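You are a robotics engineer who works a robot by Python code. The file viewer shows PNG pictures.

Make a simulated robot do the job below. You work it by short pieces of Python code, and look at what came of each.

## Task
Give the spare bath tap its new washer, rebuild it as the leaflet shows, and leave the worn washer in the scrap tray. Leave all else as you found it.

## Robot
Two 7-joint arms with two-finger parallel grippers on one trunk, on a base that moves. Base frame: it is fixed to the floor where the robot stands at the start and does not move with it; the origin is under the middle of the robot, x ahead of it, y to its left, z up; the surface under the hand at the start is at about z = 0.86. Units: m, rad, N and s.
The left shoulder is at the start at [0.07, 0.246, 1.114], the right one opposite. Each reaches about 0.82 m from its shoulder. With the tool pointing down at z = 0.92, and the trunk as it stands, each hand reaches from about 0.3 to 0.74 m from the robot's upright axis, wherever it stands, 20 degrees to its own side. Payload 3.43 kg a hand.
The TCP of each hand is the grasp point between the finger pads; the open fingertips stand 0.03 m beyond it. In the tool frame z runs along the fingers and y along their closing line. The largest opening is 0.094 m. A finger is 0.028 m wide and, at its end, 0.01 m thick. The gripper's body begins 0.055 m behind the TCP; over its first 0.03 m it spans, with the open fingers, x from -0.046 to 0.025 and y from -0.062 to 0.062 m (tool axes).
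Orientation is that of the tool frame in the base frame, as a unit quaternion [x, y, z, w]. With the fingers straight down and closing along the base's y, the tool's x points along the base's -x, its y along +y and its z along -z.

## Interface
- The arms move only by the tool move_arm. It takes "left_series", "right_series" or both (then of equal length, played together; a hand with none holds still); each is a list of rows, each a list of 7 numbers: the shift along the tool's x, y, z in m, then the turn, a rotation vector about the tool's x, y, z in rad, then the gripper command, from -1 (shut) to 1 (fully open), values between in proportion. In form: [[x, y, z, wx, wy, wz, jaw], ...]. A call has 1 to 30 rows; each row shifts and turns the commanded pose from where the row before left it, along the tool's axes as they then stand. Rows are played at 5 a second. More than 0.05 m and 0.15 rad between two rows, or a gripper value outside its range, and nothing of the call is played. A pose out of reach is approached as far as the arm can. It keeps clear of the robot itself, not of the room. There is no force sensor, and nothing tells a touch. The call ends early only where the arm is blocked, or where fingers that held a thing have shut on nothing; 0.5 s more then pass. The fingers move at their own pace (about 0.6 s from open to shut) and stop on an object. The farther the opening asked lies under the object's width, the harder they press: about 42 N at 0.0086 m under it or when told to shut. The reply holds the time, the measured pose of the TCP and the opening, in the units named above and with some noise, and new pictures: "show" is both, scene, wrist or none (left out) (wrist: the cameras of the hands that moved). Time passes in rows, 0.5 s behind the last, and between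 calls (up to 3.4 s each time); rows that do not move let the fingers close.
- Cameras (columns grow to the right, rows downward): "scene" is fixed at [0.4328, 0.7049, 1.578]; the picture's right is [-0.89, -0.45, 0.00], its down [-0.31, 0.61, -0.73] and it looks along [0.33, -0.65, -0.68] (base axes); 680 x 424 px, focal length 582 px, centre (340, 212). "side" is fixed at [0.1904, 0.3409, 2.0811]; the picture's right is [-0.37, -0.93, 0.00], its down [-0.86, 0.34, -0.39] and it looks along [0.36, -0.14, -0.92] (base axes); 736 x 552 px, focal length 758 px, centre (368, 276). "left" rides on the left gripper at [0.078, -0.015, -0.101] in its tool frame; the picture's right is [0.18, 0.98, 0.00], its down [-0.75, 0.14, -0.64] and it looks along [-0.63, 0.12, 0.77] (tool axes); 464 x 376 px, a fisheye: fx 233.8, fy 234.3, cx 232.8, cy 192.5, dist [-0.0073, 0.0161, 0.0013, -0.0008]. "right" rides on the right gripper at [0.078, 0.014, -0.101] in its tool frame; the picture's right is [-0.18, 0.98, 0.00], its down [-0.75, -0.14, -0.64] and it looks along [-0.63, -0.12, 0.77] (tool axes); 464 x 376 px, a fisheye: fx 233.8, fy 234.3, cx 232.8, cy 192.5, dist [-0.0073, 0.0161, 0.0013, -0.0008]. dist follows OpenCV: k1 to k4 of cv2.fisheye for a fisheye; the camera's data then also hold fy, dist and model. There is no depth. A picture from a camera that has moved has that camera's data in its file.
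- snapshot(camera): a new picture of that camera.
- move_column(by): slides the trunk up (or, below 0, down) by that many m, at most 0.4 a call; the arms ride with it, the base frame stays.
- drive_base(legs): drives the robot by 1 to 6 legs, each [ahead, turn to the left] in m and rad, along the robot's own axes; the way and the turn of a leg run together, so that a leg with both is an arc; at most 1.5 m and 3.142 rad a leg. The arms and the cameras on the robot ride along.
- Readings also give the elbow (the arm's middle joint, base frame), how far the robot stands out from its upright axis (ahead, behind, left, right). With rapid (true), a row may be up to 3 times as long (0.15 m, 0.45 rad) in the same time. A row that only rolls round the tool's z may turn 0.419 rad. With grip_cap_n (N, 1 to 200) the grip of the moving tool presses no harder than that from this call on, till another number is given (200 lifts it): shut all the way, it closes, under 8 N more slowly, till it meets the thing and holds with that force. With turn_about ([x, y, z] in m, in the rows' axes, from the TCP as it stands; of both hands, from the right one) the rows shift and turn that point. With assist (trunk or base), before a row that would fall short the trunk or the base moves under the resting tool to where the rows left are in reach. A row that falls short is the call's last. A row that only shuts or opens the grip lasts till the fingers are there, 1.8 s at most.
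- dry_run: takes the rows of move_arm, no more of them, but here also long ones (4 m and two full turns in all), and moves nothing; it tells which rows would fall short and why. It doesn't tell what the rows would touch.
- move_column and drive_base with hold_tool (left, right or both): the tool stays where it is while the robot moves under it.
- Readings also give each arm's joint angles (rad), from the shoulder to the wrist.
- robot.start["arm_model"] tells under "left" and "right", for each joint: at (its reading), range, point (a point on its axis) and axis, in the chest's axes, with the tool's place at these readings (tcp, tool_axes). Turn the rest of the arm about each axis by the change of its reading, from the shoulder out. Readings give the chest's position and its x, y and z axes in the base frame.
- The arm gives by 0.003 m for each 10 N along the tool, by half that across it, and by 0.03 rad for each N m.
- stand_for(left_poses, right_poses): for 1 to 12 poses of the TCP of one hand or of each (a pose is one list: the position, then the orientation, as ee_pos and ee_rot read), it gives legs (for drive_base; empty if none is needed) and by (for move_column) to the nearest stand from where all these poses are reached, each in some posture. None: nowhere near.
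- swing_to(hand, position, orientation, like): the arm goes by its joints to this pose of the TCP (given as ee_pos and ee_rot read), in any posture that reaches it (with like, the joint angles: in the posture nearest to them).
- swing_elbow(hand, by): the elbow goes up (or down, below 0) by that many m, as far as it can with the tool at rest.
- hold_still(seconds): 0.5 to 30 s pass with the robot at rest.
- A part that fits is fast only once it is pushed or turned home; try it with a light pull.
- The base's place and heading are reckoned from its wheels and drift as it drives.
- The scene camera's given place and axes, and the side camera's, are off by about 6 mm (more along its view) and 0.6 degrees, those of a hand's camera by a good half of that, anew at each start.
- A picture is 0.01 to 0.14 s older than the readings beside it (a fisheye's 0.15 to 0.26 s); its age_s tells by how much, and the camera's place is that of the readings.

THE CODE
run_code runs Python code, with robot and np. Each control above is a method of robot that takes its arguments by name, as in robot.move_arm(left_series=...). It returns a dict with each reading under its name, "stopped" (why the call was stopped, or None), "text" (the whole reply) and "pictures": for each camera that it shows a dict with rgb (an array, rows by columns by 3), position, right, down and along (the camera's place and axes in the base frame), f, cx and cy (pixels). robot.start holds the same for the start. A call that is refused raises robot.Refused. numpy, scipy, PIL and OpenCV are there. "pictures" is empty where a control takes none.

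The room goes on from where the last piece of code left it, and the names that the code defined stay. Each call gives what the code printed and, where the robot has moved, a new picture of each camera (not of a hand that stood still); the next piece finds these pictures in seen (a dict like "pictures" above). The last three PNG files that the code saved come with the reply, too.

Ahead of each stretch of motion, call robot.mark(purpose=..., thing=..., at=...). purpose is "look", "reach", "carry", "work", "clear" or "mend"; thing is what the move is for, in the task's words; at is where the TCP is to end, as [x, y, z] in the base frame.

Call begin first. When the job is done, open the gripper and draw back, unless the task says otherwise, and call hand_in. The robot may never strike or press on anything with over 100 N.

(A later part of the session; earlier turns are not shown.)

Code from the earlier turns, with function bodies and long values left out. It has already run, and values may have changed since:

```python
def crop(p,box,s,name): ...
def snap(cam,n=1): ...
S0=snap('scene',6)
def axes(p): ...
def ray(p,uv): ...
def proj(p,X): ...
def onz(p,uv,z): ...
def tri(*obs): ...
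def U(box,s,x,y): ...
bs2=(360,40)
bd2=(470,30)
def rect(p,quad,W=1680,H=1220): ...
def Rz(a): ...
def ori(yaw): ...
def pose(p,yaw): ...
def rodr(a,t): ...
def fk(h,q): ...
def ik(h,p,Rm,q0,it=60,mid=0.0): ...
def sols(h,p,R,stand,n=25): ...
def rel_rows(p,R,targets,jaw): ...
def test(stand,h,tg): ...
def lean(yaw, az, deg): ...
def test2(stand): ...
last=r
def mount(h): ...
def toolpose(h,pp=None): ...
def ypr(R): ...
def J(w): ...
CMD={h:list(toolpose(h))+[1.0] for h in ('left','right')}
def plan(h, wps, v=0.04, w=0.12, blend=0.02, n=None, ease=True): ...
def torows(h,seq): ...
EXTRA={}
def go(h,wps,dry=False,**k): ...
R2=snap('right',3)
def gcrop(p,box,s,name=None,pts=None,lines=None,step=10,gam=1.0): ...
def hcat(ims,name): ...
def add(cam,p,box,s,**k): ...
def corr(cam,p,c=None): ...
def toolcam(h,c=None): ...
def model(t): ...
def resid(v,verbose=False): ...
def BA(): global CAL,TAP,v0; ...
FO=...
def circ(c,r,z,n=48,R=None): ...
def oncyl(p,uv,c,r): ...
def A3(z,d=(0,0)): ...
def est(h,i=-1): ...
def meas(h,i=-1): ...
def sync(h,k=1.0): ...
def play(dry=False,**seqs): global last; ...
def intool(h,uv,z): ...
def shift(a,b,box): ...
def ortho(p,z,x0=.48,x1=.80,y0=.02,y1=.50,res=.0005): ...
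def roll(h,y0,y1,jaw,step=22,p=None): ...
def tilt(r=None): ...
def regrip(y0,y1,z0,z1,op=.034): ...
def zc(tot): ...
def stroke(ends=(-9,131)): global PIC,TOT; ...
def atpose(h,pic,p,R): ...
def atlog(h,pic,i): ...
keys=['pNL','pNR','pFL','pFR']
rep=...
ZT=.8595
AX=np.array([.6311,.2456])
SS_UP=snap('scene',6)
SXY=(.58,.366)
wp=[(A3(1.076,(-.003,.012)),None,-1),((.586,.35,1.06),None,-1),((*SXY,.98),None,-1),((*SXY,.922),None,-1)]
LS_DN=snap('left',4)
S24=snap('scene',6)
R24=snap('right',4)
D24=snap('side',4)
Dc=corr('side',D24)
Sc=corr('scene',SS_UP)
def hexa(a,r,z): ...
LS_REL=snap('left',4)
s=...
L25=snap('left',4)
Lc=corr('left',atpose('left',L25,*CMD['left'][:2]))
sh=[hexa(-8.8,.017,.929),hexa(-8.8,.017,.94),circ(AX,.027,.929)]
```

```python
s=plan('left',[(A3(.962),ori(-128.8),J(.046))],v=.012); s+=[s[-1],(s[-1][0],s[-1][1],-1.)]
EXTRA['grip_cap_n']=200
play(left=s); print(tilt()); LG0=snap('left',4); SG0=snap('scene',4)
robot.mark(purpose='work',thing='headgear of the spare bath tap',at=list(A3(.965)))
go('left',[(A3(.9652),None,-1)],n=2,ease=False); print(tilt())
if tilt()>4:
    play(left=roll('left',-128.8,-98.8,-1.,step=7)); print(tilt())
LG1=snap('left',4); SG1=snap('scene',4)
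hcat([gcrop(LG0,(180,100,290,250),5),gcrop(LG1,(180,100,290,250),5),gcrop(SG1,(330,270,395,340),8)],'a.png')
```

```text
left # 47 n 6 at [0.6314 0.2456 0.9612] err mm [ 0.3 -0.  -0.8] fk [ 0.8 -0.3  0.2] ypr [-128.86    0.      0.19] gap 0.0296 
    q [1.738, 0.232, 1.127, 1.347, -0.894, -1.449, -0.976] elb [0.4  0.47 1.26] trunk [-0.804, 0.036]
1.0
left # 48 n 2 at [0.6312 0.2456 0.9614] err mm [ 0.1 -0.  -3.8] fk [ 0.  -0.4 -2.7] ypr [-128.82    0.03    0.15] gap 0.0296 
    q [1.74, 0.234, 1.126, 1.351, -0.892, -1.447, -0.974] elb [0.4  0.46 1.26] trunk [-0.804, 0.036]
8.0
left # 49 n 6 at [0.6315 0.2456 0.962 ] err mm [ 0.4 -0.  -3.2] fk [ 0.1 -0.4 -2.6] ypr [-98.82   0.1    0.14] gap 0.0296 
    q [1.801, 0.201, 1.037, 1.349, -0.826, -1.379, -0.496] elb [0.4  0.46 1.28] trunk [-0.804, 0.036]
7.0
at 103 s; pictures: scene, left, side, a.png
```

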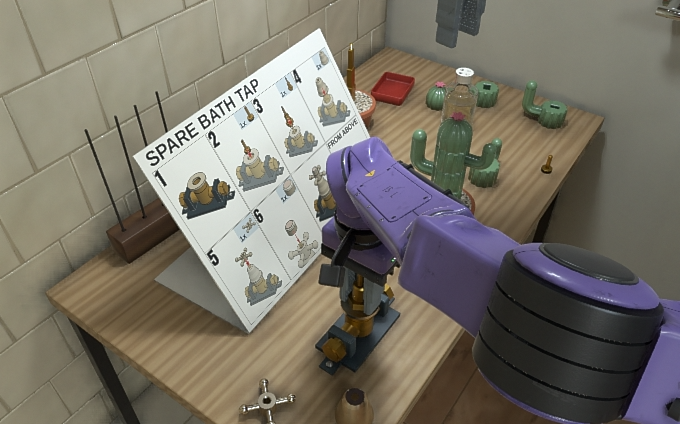

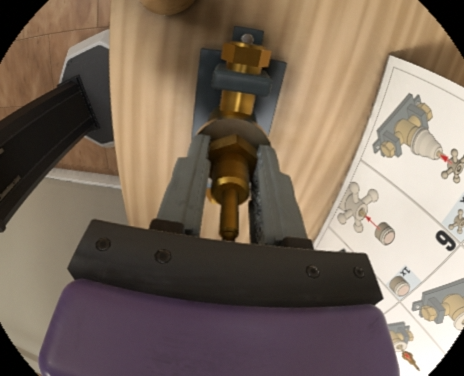

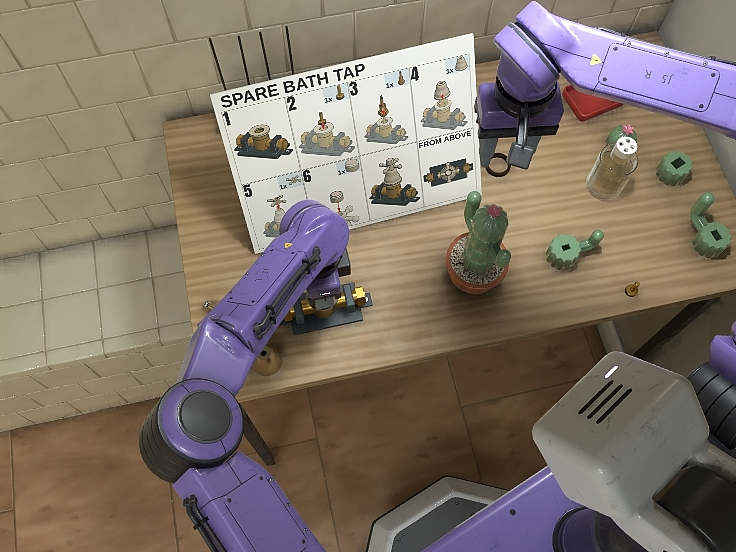

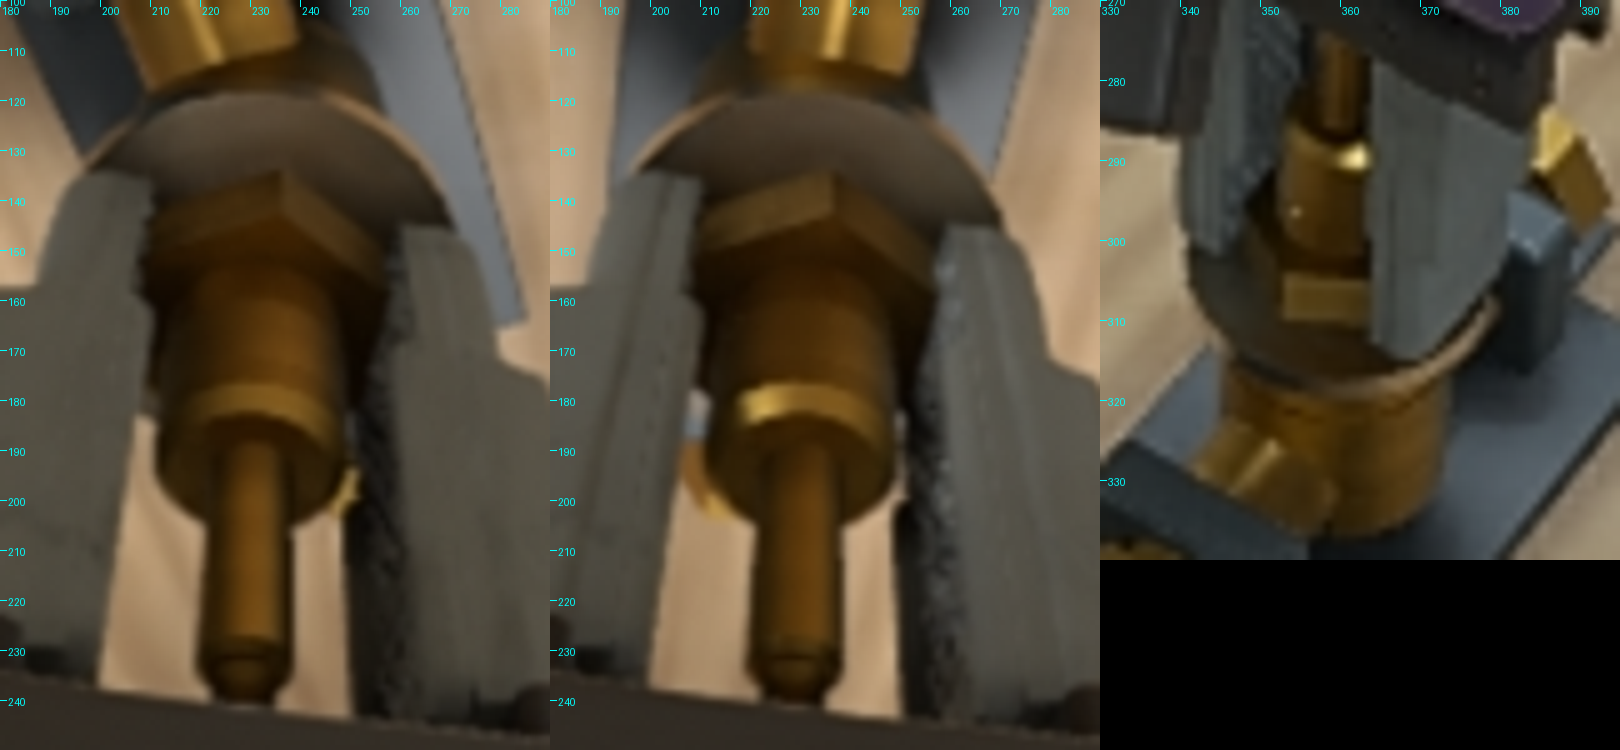

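```python
play(left=[(A3(.966),ori(-94),-1.)]+roll('left',-94,111.2,-1.,step=21,p=A3(.966))); print(tilt()); HT=240
LG2=snap('left',4); SG2=snap('scene',4)
hcat([gcrop(LG2,(180,100,290,250),4),gcrop(SG2,(330,270,395,340),8)],'a.png')
```

```text
left # 50 n 12 at [0.6307 0.2464 0.9629] err mm [-0.4  0.8 -3.1] fk [ 0.1  0.1 -2.7] ypr [111.33  -0.16  -0.21] gap 0.0296 
    q [2.178, -0.246, 0.36, 1.358, 0.037, -0.951, 2.574] elb [0.38 0.34 1.36] trunk [-0.804, 0.036]
7.5
at 105 s; pictures: scene, left, side, a.png
```

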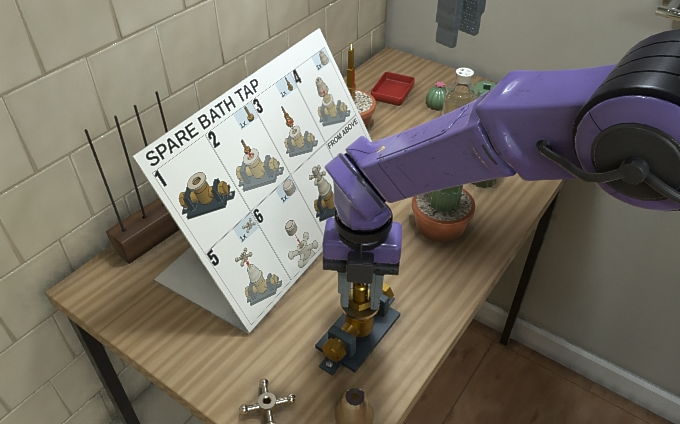

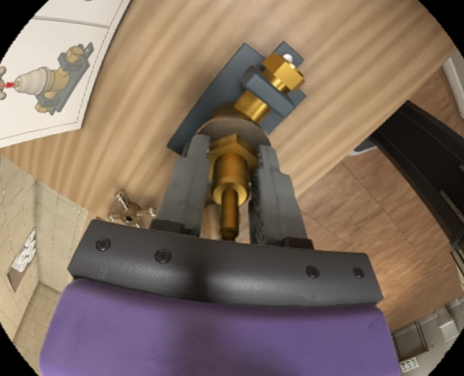

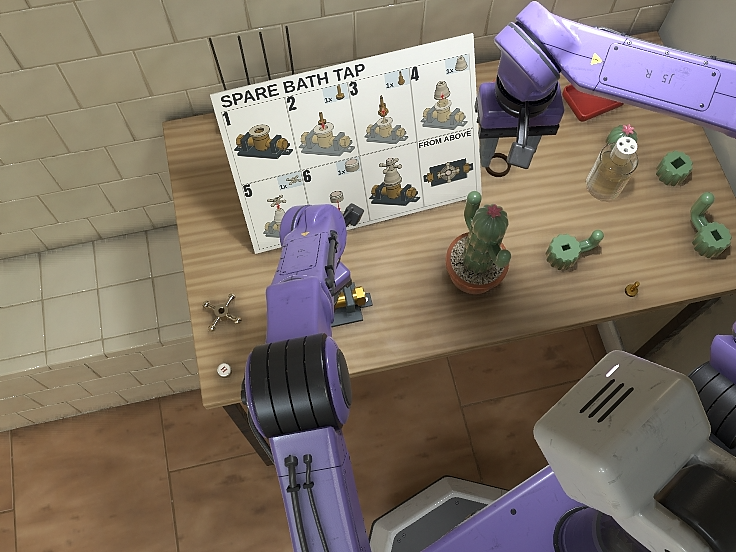

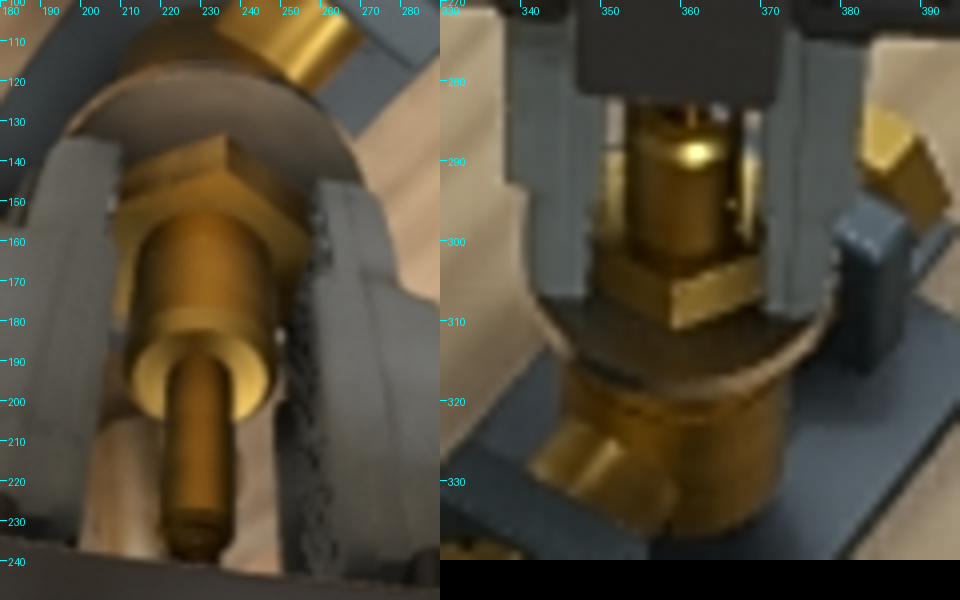

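```python
def zh(t): return .962+.0018*t/360
def rollz(y0,y1,z0,z1,step=21):
    s=roll('left',y0,y1,-1.,step=step,p=A3(z1)); return s
def hstroke():
    global HT,HP,ZGRIP
    regrip(111.2,-188.8,zh(HT),zh(HT),op=.046); ZGRIP=(zh(HT),HT); t0=tilt()
    y0=-188.8; HP={}
    for y1 in (-8.8,111.2):
        z=zh(HT+y1-y0)+.0028
        play(left=[(A3(z),ori(y0+4),-1.)]+roll('left',y0+4,y1,-1.,step=21,p=A3(z))); HT+=y1-y0; y0=y1
        print('total',HT,'tilt',t0,tilt()); HP[y1]=snap('left',4)
        if tilt()<3.1 and meas('left')[0][2]>z-.0012: return True
    return False
robot.mark(purpose='work',thing='headgear of the spare bath tap',at=list(A3(.969)))
free=hstroke()
if not free: free=hstroke()
print(free)
SG3=snap('scene',4)
hcat([gcrop(p,(180,100,290,250),4) for p in HP.values()]+[gcrop(SG3,(330,270,395,340),8)],'a.png')
```

```text
left # 51 n 20 at [0.631  0.2458 0.9626] err mm [-0.1  0.2 -0.6] fk [ 0.7  0.4 -0.2] ypr [171.4    0.1    0.26] gap 0.0296 
    q [1.616, 0.278, 1.302, 1.347, -0.997, -1.593, -1.944] elb [0.4  0.47 1.23] trunk [-0.804, 0.036]
left # 52 n 11 at [0.6311 0.2463 0.9647] err mm [-0.   0.7 -2.2] fk [ 0.2  0.3 -1.4] ypr [-8.69 -0.1  -0.22] gap 0.0296 
    q [1.993, 0.061, 0.749, 1.358, -0.555, -1.154, 0.881] elb [0.4  0.42 1.32] trunk [-0.804, 0.036]
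total 420.0 tilt 2.0 8.0
left # 53 n 8 at [0.6307 0.2451 0.9652] err mm [-0.4 -0.5 -2.3] fk [ 0.6 -0.5 -1.9] ypr [111.5   -0.14   0.1 ] gap 0.0296 
    q [2.18, -0.246, 0.365, 1.354, 0.03, -0.962, 2.588] elb [0.38 0.34 1.36] trunk [-0.804, 0.036]
total 540.0 tilt 2.0 6.0
left # 54 n 20 at [0.6314 0.245  0.9643] err mm [ 0.3 -0.6 -0.4] fk [ 1.1  0.5 -0.9] ypr [171.23   0.17   0.17] gap 0.0296 
    q [1.614, 0.278, 1.307, 1.344, -0.995, -1.599, -1.946] elb [0.4  0.48 1.23] trunk [-0.804, 0.036]
left # 55 n 11 at [0.6314 0.2459 0.9657] err mm [ 0.3  0.3 -2.7] fk [-0.1  0.1 -2. ] ypr [-8.54 -0.16 -0.25] gap 0.0296 
    q [1.986, 0.072, 0.766, 1.361, -0.574, -1.166, 0.901] elb [0.4  0.42 1.32] trunk [-0.804, 0.036]
total 720.0 tilt -1.0 9.5
left # 56 n 8 at [0.6307 0.2459 0.9664] err mm [-0.4  0.3 -2.6] fk [ 0.3 -0.5 -1.8] ypr [111.61  -0.01   0.2 ] gap 0.0296 
    q [2.182, -0.243, 0.37, 1.354, 0.024, -0.97, 2.597] elb [0.38 0.34 1.36] trunk [-0.804, 0.036]
total 840.0 tilt -1.0 6.0
False
at 124 s; pictures: scene, left, side, a.png
```

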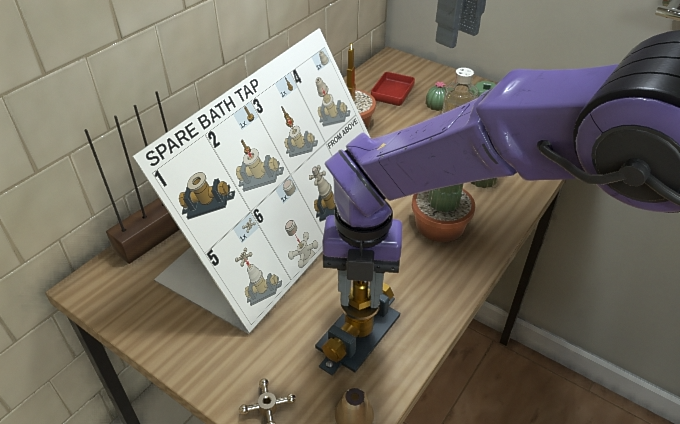

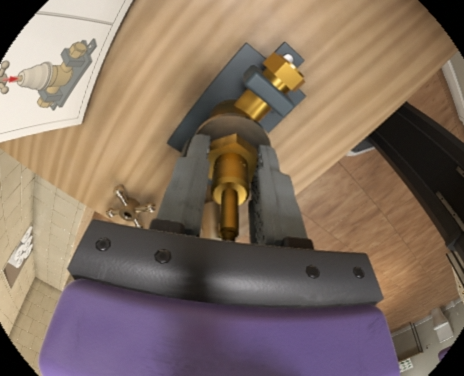

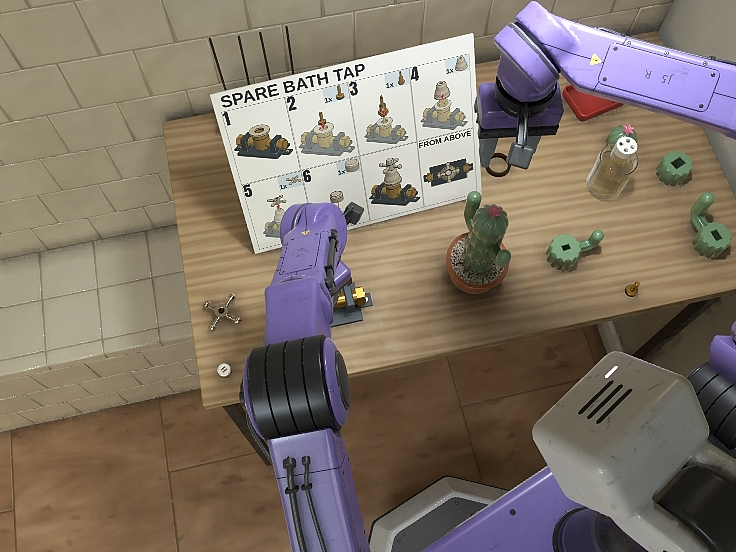

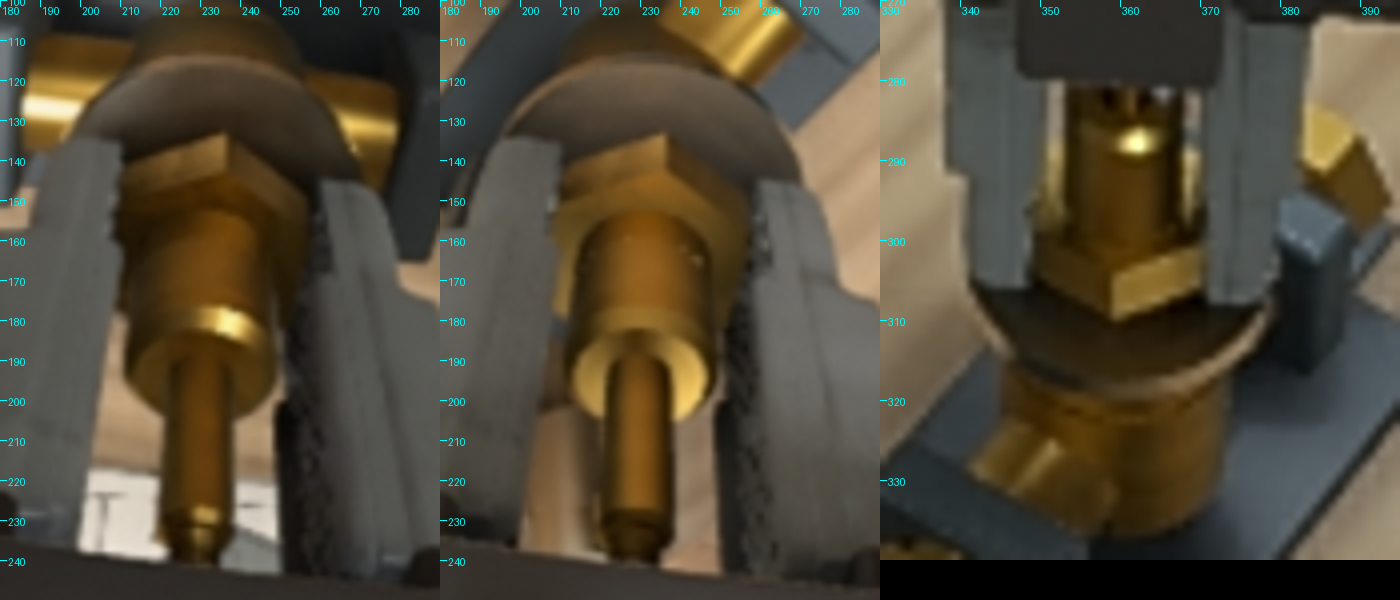

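```python
robot.mark(purpose='work',thing='headgear of the spare bath tap',at=list(A3(.9705)))
free=hstroke(); print(free)
SG4=snap('scene',4)
hcat([gcrop(p,(180,100,290,250),4) for p in HP.values()]+[gcrop(SG4,(330,270,395,340),8)],'a.png')
```

```text
left # 57 n 20 at [0.6311 0.2456 0.9661] err mm [ 0.  -0.  -0.1] fk [0.8 0.1 0.9] ypr [171.53  -0.01   0.04] gap 0.0296 
    q [1.634, 0.279, 1.29, 1.353, -0.983, -1.583, -1.946] elb [0.4  0.48 1.23] trunk [-0.804, 0.036]
left # 58 n 11 at [0.6319 0.2458 0.9669] err mm [ 0.8  0.2 -3. ] fk [ 0.5 -0.5 -1.9] ypr [-8.31 -0.04 -0.09] gap 0.0296 
    q [1.99, 0.066, 0.763, 1.356, -0.564, -1.171, 0.901] elb [0.4  0.42 1.32] trunk [-0.804, 0.036]
total 1020.0 tilt 4.5 6.0
left # 59 n 8 at [0.6316 0.2458 0.9701] err mm [ 0.5  0.2 -0.4] fk [1.2 1.  0. ] ypr [111.53  -0.1   -0.11] gap 0.0296 
    q [2.187, -0.23, 0.377, 1.358, 0.017, -0.972, 2.597] elb [0.38 0.34 1.36] trunk [-0.804, 0.036]
total 1140.0 tilt 4.5 2.0
True
at 134 s; pictures: scene, left, side, a.png
```

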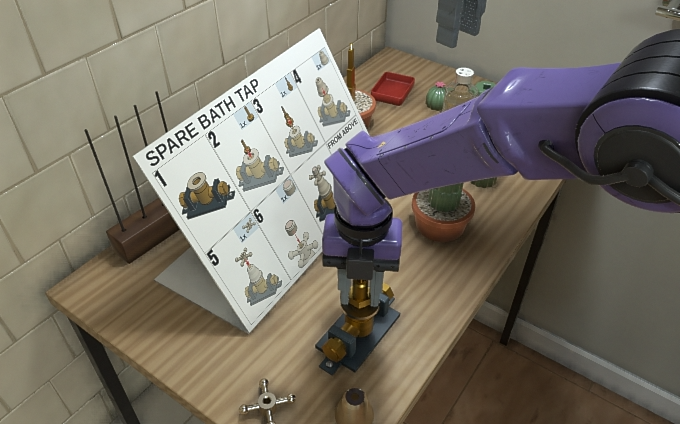

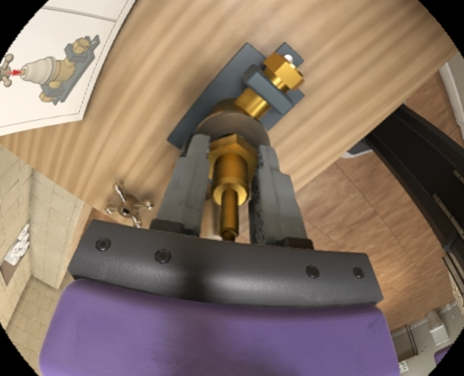

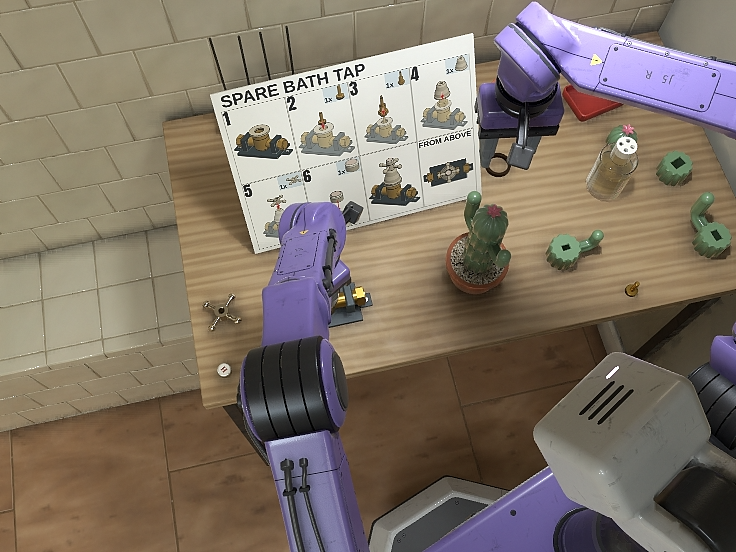

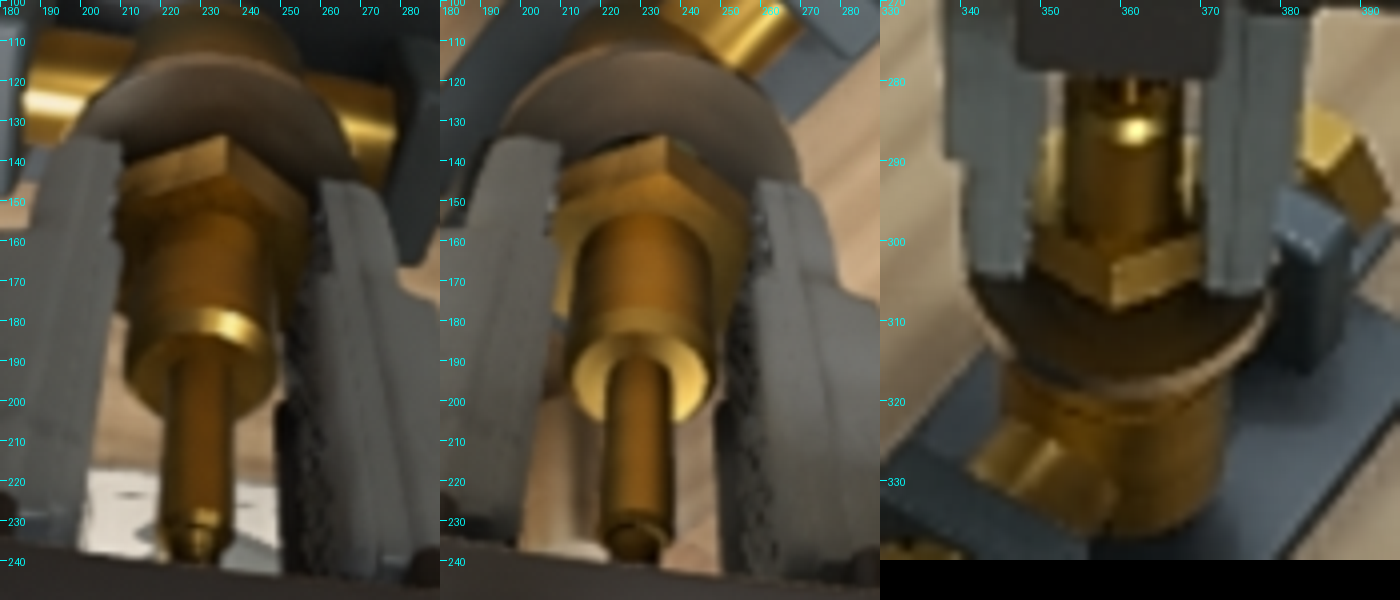

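```python
LG_FREE=HP[111.2]
robot.mark(purpose='carry',thing='headgear of the spare bath tap',at=list(A3(1.015)))
go('left',[(A3(1.015),ori(111.2),-1)],v=.011); print(tilt())
LG_UP=snap('left',6); SG_UP=snap('scene',8); RG_UP=snap('right',4)
hcat([gcrop(LG_UP,(180,80,290,230),5),gcrop(SG_UP,(330,255,395,330),10)],'a.png')
gcrop(RG_UP,(345,0,420,50),12,'b.png')
```

```text
left # 60 n 6 at [0.6313 0.2455 1.0147] err mm [ 0.2 -0.1 -0.3] fk [0.9 0.2 0.4] ypr [111.33  -0.06  -0.1 ] gap 0.0296 
    q [2.283, -0.209, 0.405, 1.377, 0.066, -1.065, 2.611] elb [0.37 0.35 1.39] trunk [-0.804, 0.036]
2.0
at 136 s; pictures: scene, left, side, a.png, b.png
```

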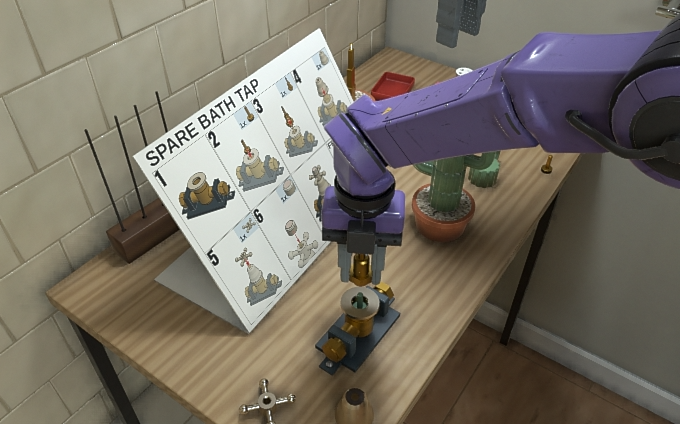

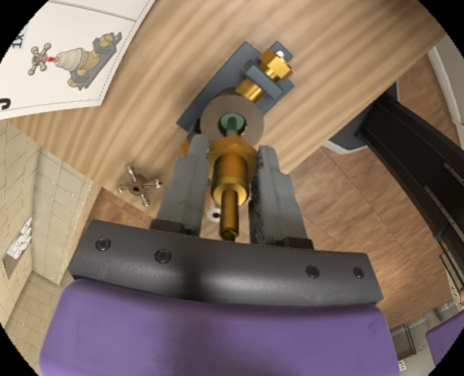

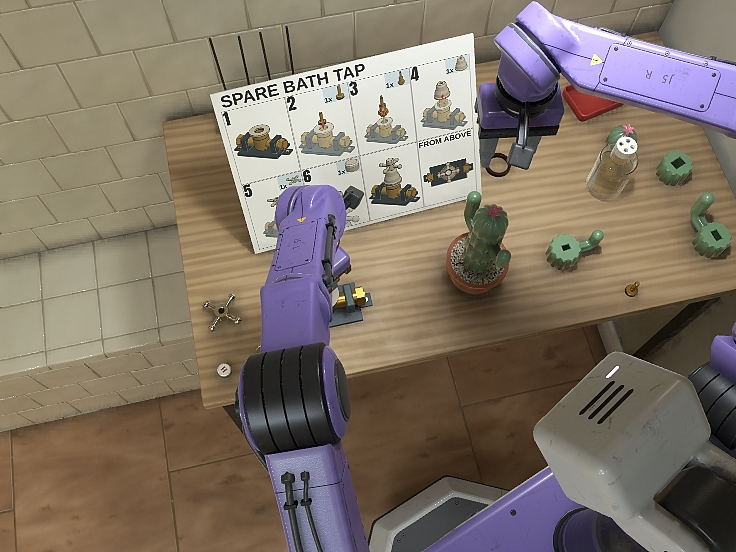

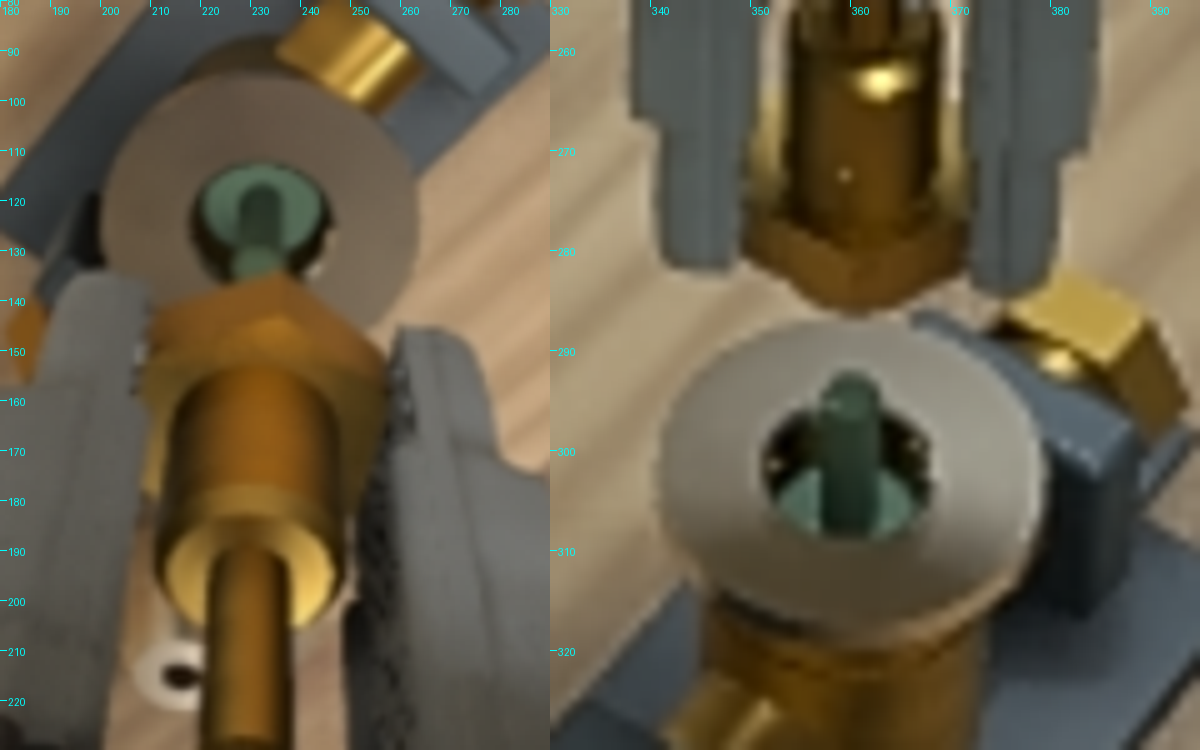

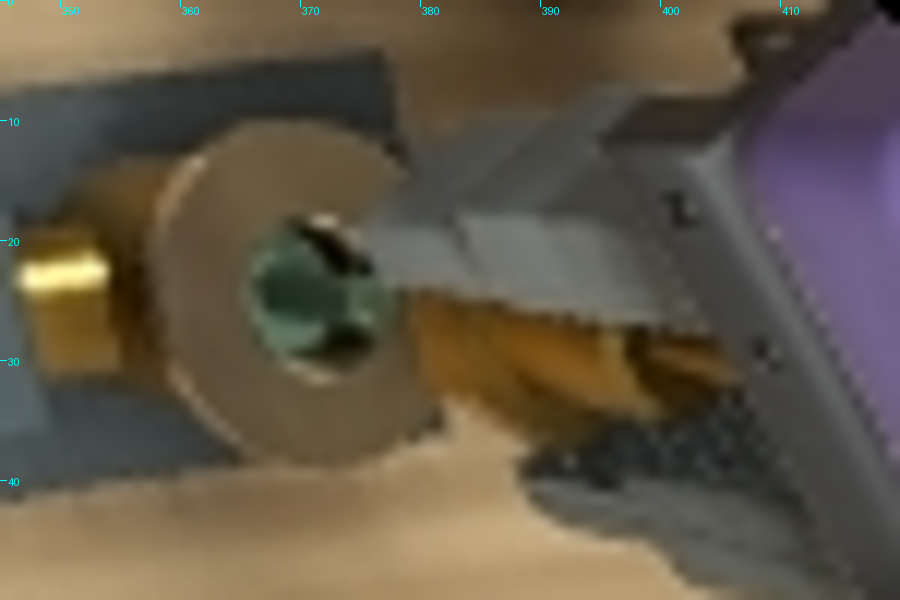

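```python
Sc=corr('scene',SG_UP); Lc=corr('left',atpose('left',LG_UP,*CMD['left'][:2])); Rc=corr('right',rep[id(R2)])
print('stem top',tri((Sc,(360.1,294.4)),(Lc,(231.6,133.5)),(Rc,(376,25.3))))
print('bore',tri((Sc,(359.8,302.3)),(Lc,(232,125.3)),(Rc,(371.3,24.6))))
print(CMD['right'][0],ypr(CMD['right'][1]),[(p,ypr(R)) for p,R in est('right')])
sync('right')
sl_=plan('left',[(A3(1.03,(-.005,.01)),None,-1),((.45,.49,1.05),None,-1)],v=.04,blend=.015)
sr_=[tuple(CMD['right'])]*2+plan('right',[((.628,.19,1.18),ori(-18),J(.036)),(A3(1.07),None,J(.03)),(A3(1.0),None,J(.03))],v=.04,blend=.025)
play(dry=True,left=sl_,right=sr_)
robot.mark(purpose='reach',thing='worn washer',at=list(A3(.963)))
play(left=sl_,right=sr_); print(tilt())
RW0=snap('right',6); SW0=snap('scene',6)
Rc=corr('right',atpose('right',RW0,*CMD['right'][:2]))
sh=[circ(AX,.027,.929),circ(AX,.012,.929),circ(AX,.004,.945)]
m=model(TAP)
hcat([gcrop(RW0,(160,50,310,190),6,lines=[proj(Rc,x) for x in sh],pts=proj(Rc,np.array([m[k] for k in keys]))),gcrop(SW0,(330,250,400,330),10)],'a.png')
```

```text
stem top (array([0.6314, 0.2458, 0.945 ]), array([0.0003, 0.0007, 0.0008]))
bore (array([0.6312, 0.2461, 0.9281]), array([0.0003, 0.0005, 0.0006]))
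[ 0.62  -0.02   1.235] [-18.   0.  -0.] [(array([ 0.619 , -0.021 ,  1.2357]), array([-17.9454,  -0.0953,  -0.131 ])), (array([ 0.6202, -0.0195,  1.2349]), array([-18.1012,  -0.173 ,  -0.0608])), (array([ 0.6201, -0.0207,  1.2351]), array([-17.9978,  -0.0368,  -0.1662]))]
14 rows: every row is in reach
left # 61 n 14 at [0.4494 0.4888 1.0502] err mm [-0.6 -1.2  0.2] fk [-0.4 -1.3  0.3] ypr [111.36  -0.08  -0.14] gap 0.0296 
    q [2.864, 0.342, -0.052, 2.189, -0.278, -0.819, 2.22] elb [0.22 0.49 1.48] trunk [-0.804, 0.036]
right # 3 n 14 at [0.6313 0.2457 0.9994] err mm [ 0.2  0.1 -0.6] fk [-0.7 -0.7 -0.7] ypr [-18.16  -0.07  -0.13] gap 0.03 
    q [1.932, -0.028, 0.925, 1.206, 1.808, 1.361, -2.059] elb [ 0.48 -0.03  1.31] trunk [-0.804, 0.036]
3.5
at 139 s; pictures: scene, right, left, side, a.png
```

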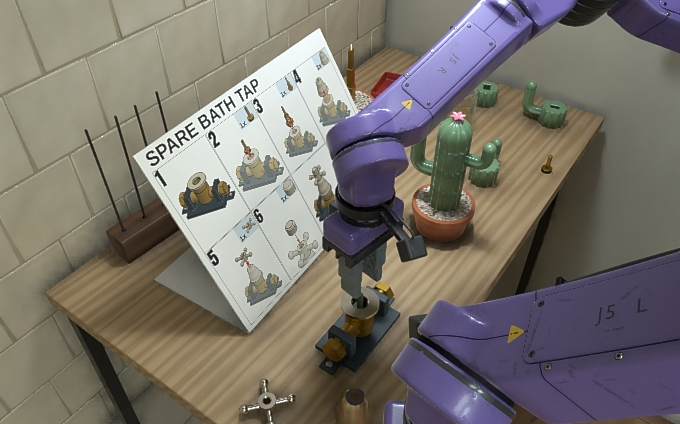

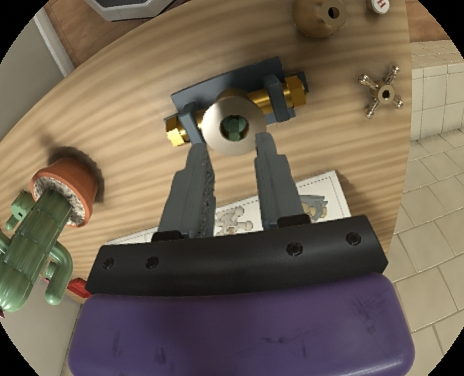

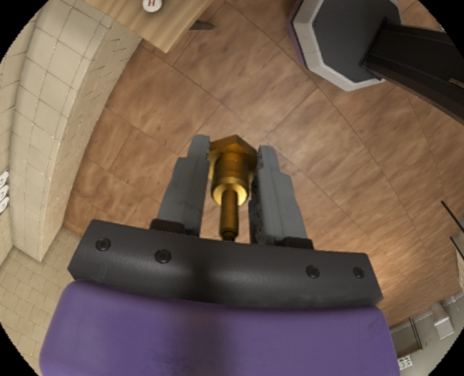

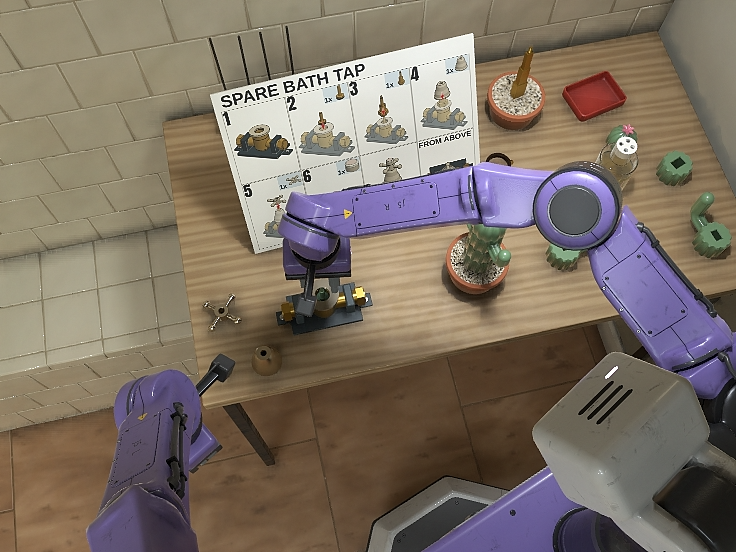

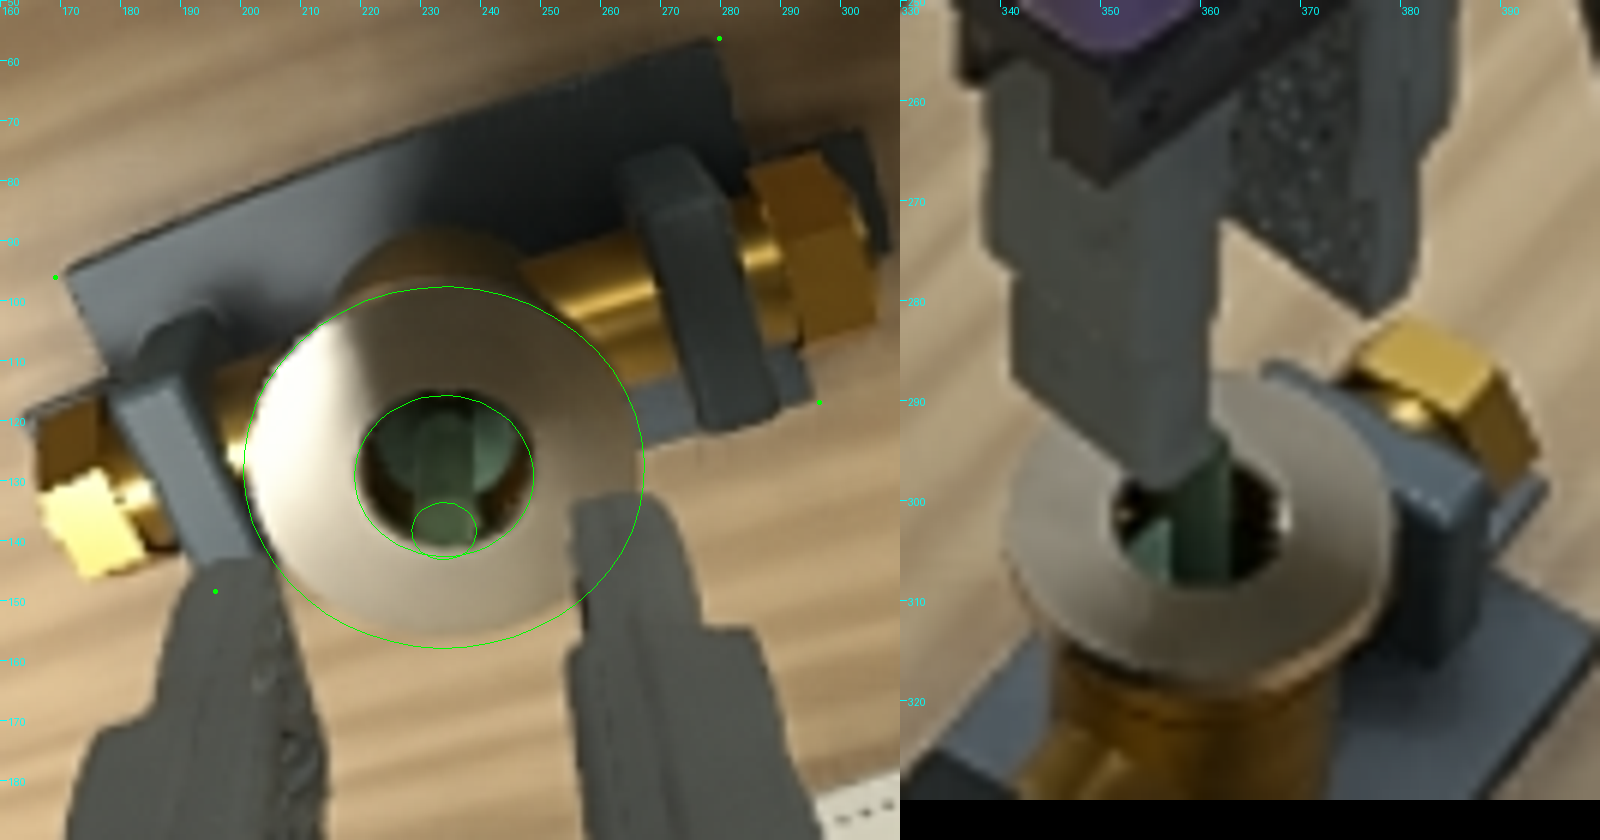

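```python
add('right',atlog('right',RW0,3),(160,50),6,pNR=(63,277),pNL=(714,42),pFL=(816,398))
FO+=[('right','right',None,.030,1,-1,U((160,50),6,276,556)),('right','right',None,.030,1,1,U((160,50),6,567,500)),('scene','right',meas('right',3),.030,1,-1,U((330,250),10,1371-900,320))]
import io,contextlib
with contextlib.redirect_stdout(io.StringIO()): BA()
print(CAL['right'],TAP)
YR=-18
s=plan('right',[(A3(.9625),ori(YR),J(.024))],v=.015); s+=[s[-1]]
play(right=s); RW1=snap('right',4)
EXTRA['grip_cap_n']=18
play(right=[(A3(.9625),ori(YR),-1.)]); RW_GRIP=snap('right',6); print(tilt())
robot.mark(purpose='carry',thing='worn washer',at=[.84,-.385,.915])
go('right',[(A3(.996),None,-1)],v=.009); print(tilt(),last['left_finger_gap'])
RW_UP=snap('right',6); SW_UP=snap('scene',6); DW=snap('side',6)
hcat([gcrop(p,(190,100,280,200),6) for p in (RW1,RW_GRIP,RW_UP)],'a.png')
hcat([gcrop(SW_UP,(330,260,400,330),10),gcrop(DW,(540,55,680,205),5)],'b.png')
```

```text
[ 0.0012  0.0003 -0.0015 -0.0041 -0.0075  0.    ] [ 0.6311  0.2457 -8.7271  0.8652  0.9863  1.0101  0.0313  0.0345  0.0598  0.0134  0.0009]
right # 4 n 6 at [0.6316 0.2452 0.9626] err mm [ 0.5 -0.4  0.1] fk [-0.2 -0.7  0.4] ypr [-18.19  -0.03  -0.19] gap 0.0243 
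    q [1.857, -0.044, 0.906, 1.178, 1.785, 1.307, -2.033] elb [ 0.49 -0.03  1.29] trunk [-0.804, 0.036]
right # 5 n 1 at [0.6305 0.2451 0.9625] err mm [-0.6 -0.5  0. ] fk [-0.8 -0.7  0.1] ypr [-18.11  -0.    -0.2 ] gap 0.0066 
    q [1.857, -0.044, 0.906, 1.18, 1.784, 1.307, -2.033] elb [ 0.49 -0.03  1.29] trunk [-0.804, 0.036]
2.0
right # 6 n 6 at [0.6312 0.2446 0.9959] err mm [ 0.1 -1.  -0.1] fk [-0.  -1.1  0.1] ypr [-18.19   0.01  -0.2 ] gap 0.0066 
    q [1.932, -0.035, 0.911, 1.201, 1.824, 1.351, -2.061] elb [ 0.48 -0.03  1.31] trunk [-0.804, 0.036]
2.0 0.0296
at 143 s; pictures: scene, right, side, a.png, b.png
```

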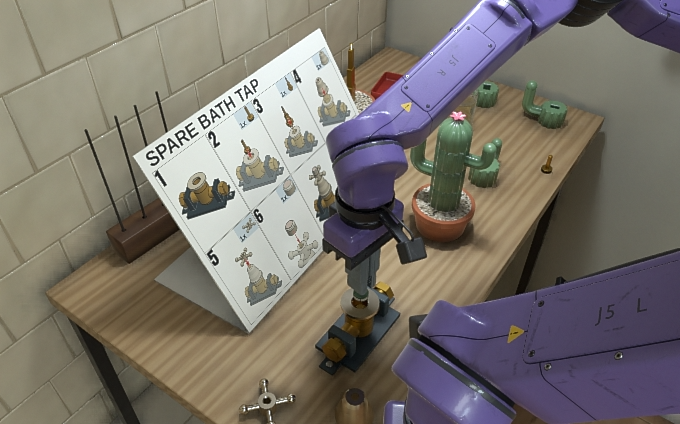

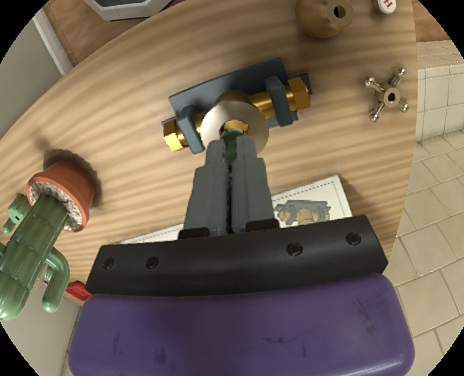

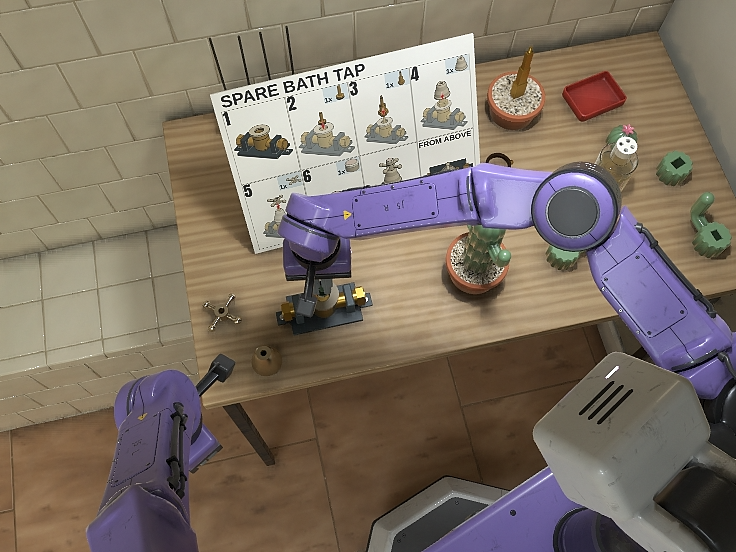

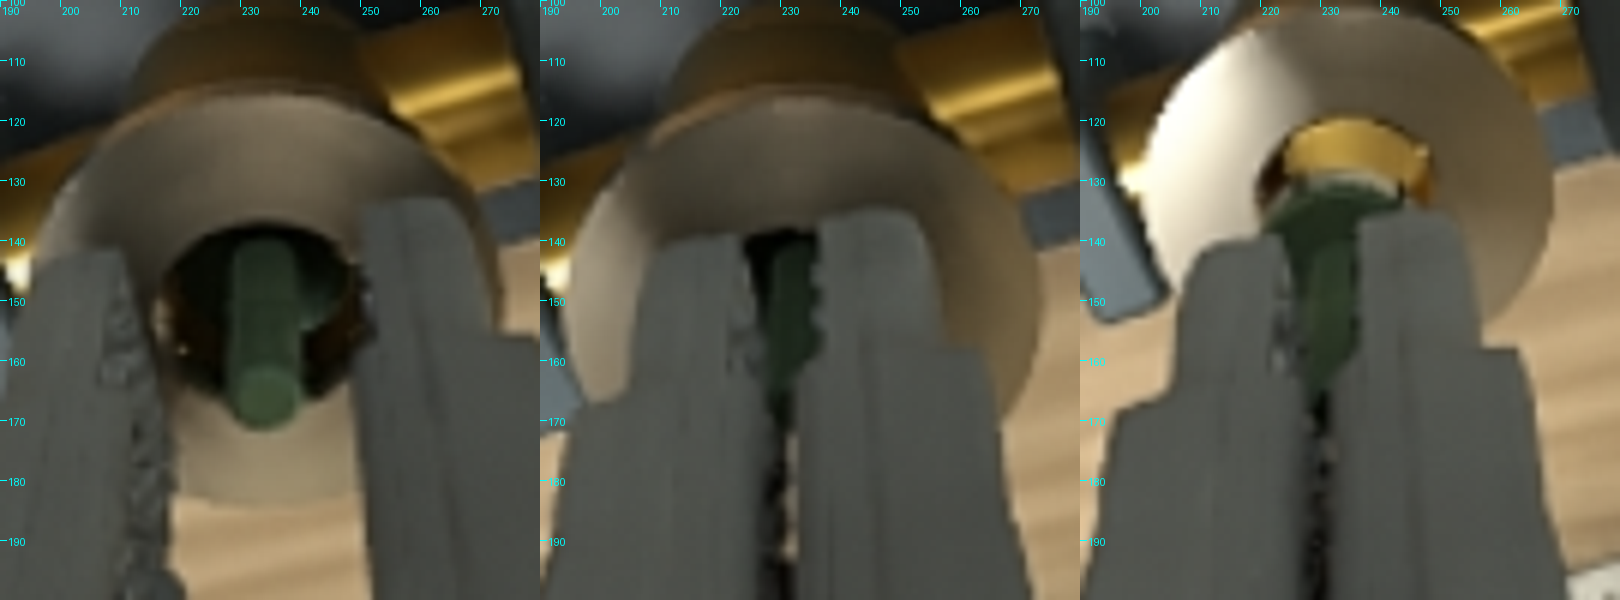

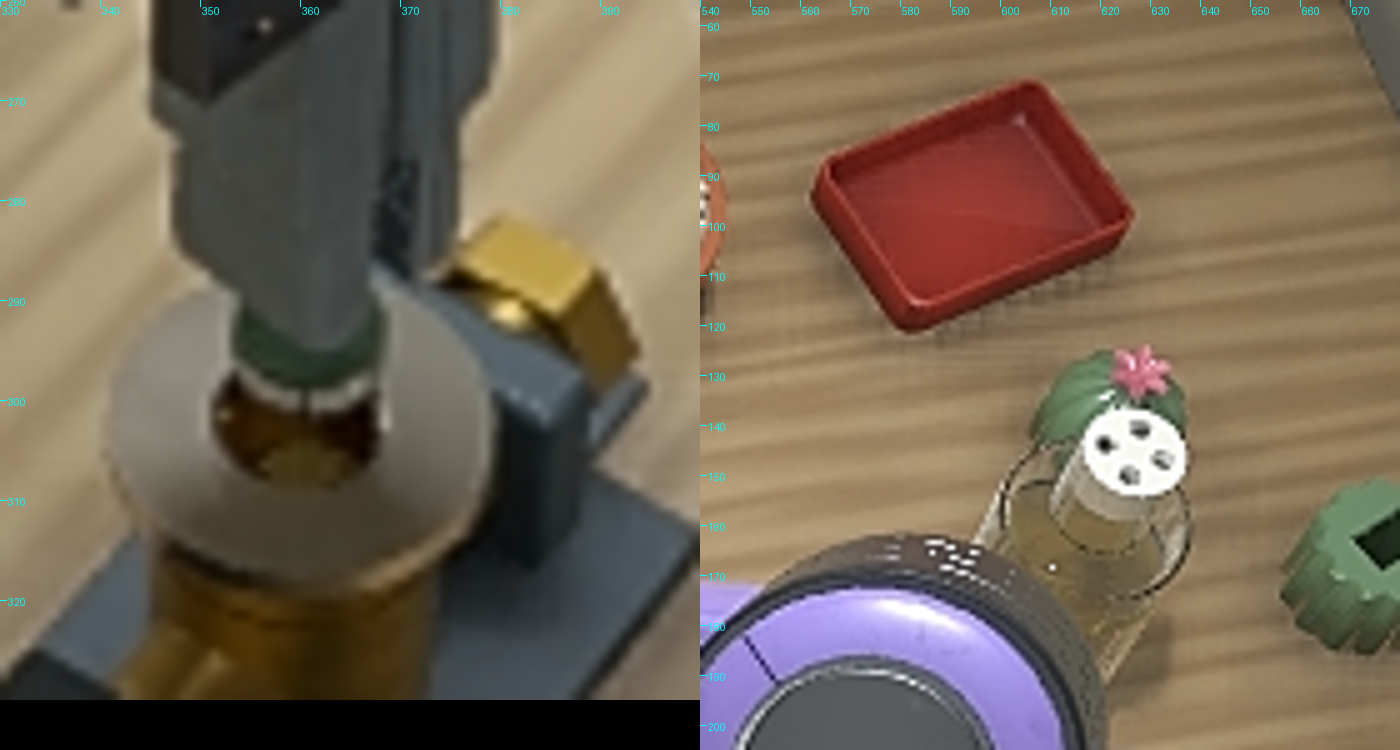

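```python
Sc=corr('scene',S0); Dc=corr('side',DW)
print('bottom',oncyl(Sc,(360.8,301.3),AX,.0102))
T=[tri((Sc,U(bs2,5.5,*a)),(Dc,b))[0] for a,b in [((143,174),(606.8,70.3)),((305,207),(627.3,97.3)),((58,277),(563.5,87)),((222,318),(583.5,116.5))]]
print(np.array(T),np.mean(T,0)); TC_=np.mean(T,0)
print('bottle',tri((Sc,U(bs2,5.5,577,175)),(Dc,(627,145.3))),'crown',tri((Sc,U(bs2,5.5,442,243)),(Dc,(628.3,129))))
print('jumper',tri((Sc,U(bs2,5.5,1047,638)),(Dc,U(bd2,4.5,754,1138))),tri((Sc,U(bs2,5.5,1027,708)),(Dc,U(bd2,4.5,727,1168))))
for ln in (16,20,24,28):
    Rt=lean(-62,-25,ln); tip=np.array([TC_[0]-.004,TC_[1]+.008,ZT+.003+.0105*np.sin(np.radians(ln))]); pt=tip-Rt.apply([0,0,.054])
    tg=[((.635,.2,1.17),ori(-18)),((.68,-.04,1.19),ori(-40)),((.765,-.33,1.13),lean(-60,-25,ln*.8)),(pt+[-.008,.004,.06],Rt),(pt,Rt)]
    print(ln,pt,robot.dry_run(right_series=rel_rows(CMD['right'][0],CMD['right'][1],tg,-1.))['text'])
```

```text
bottom [0.6259 0.2544 0.9426]
[[ 0.8846 -0.4304  0.8784]
 [ 0.8137 -0.4362  0.8787]
 [ 0.8788 -0.3324  0.8824]
 [ 0.8086 -0.339   0.8787]] [ 0.8464 -0.3845  0.8795]
bottle (array([ 0.6717, -0.316 ,  0.9906]), array([0.0001, 0.0001])) crown (array([ 0.7373, -0.3847,  0.9088]), array([0.0002, 0.0002]))
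jumper (array([ 0.4695, -0.2598,  0.8918]), array([0.0003, 0.0003])) (array([ 0.4692, -0.2594,  0.8614]), array([0.0006, 0.0006]))
16 [ 0.8289 -0.3702  0.9173] every row is in reach
20 [ 0.8257 -0.3687  0.9168] every row is in reach
24 [ 0.8225 -0.3672  0.9161] every row is in reach
28 [ 0.8194 -0.3658  0.9151] every row is in reach
at 143 s; pictures: scene, side
```

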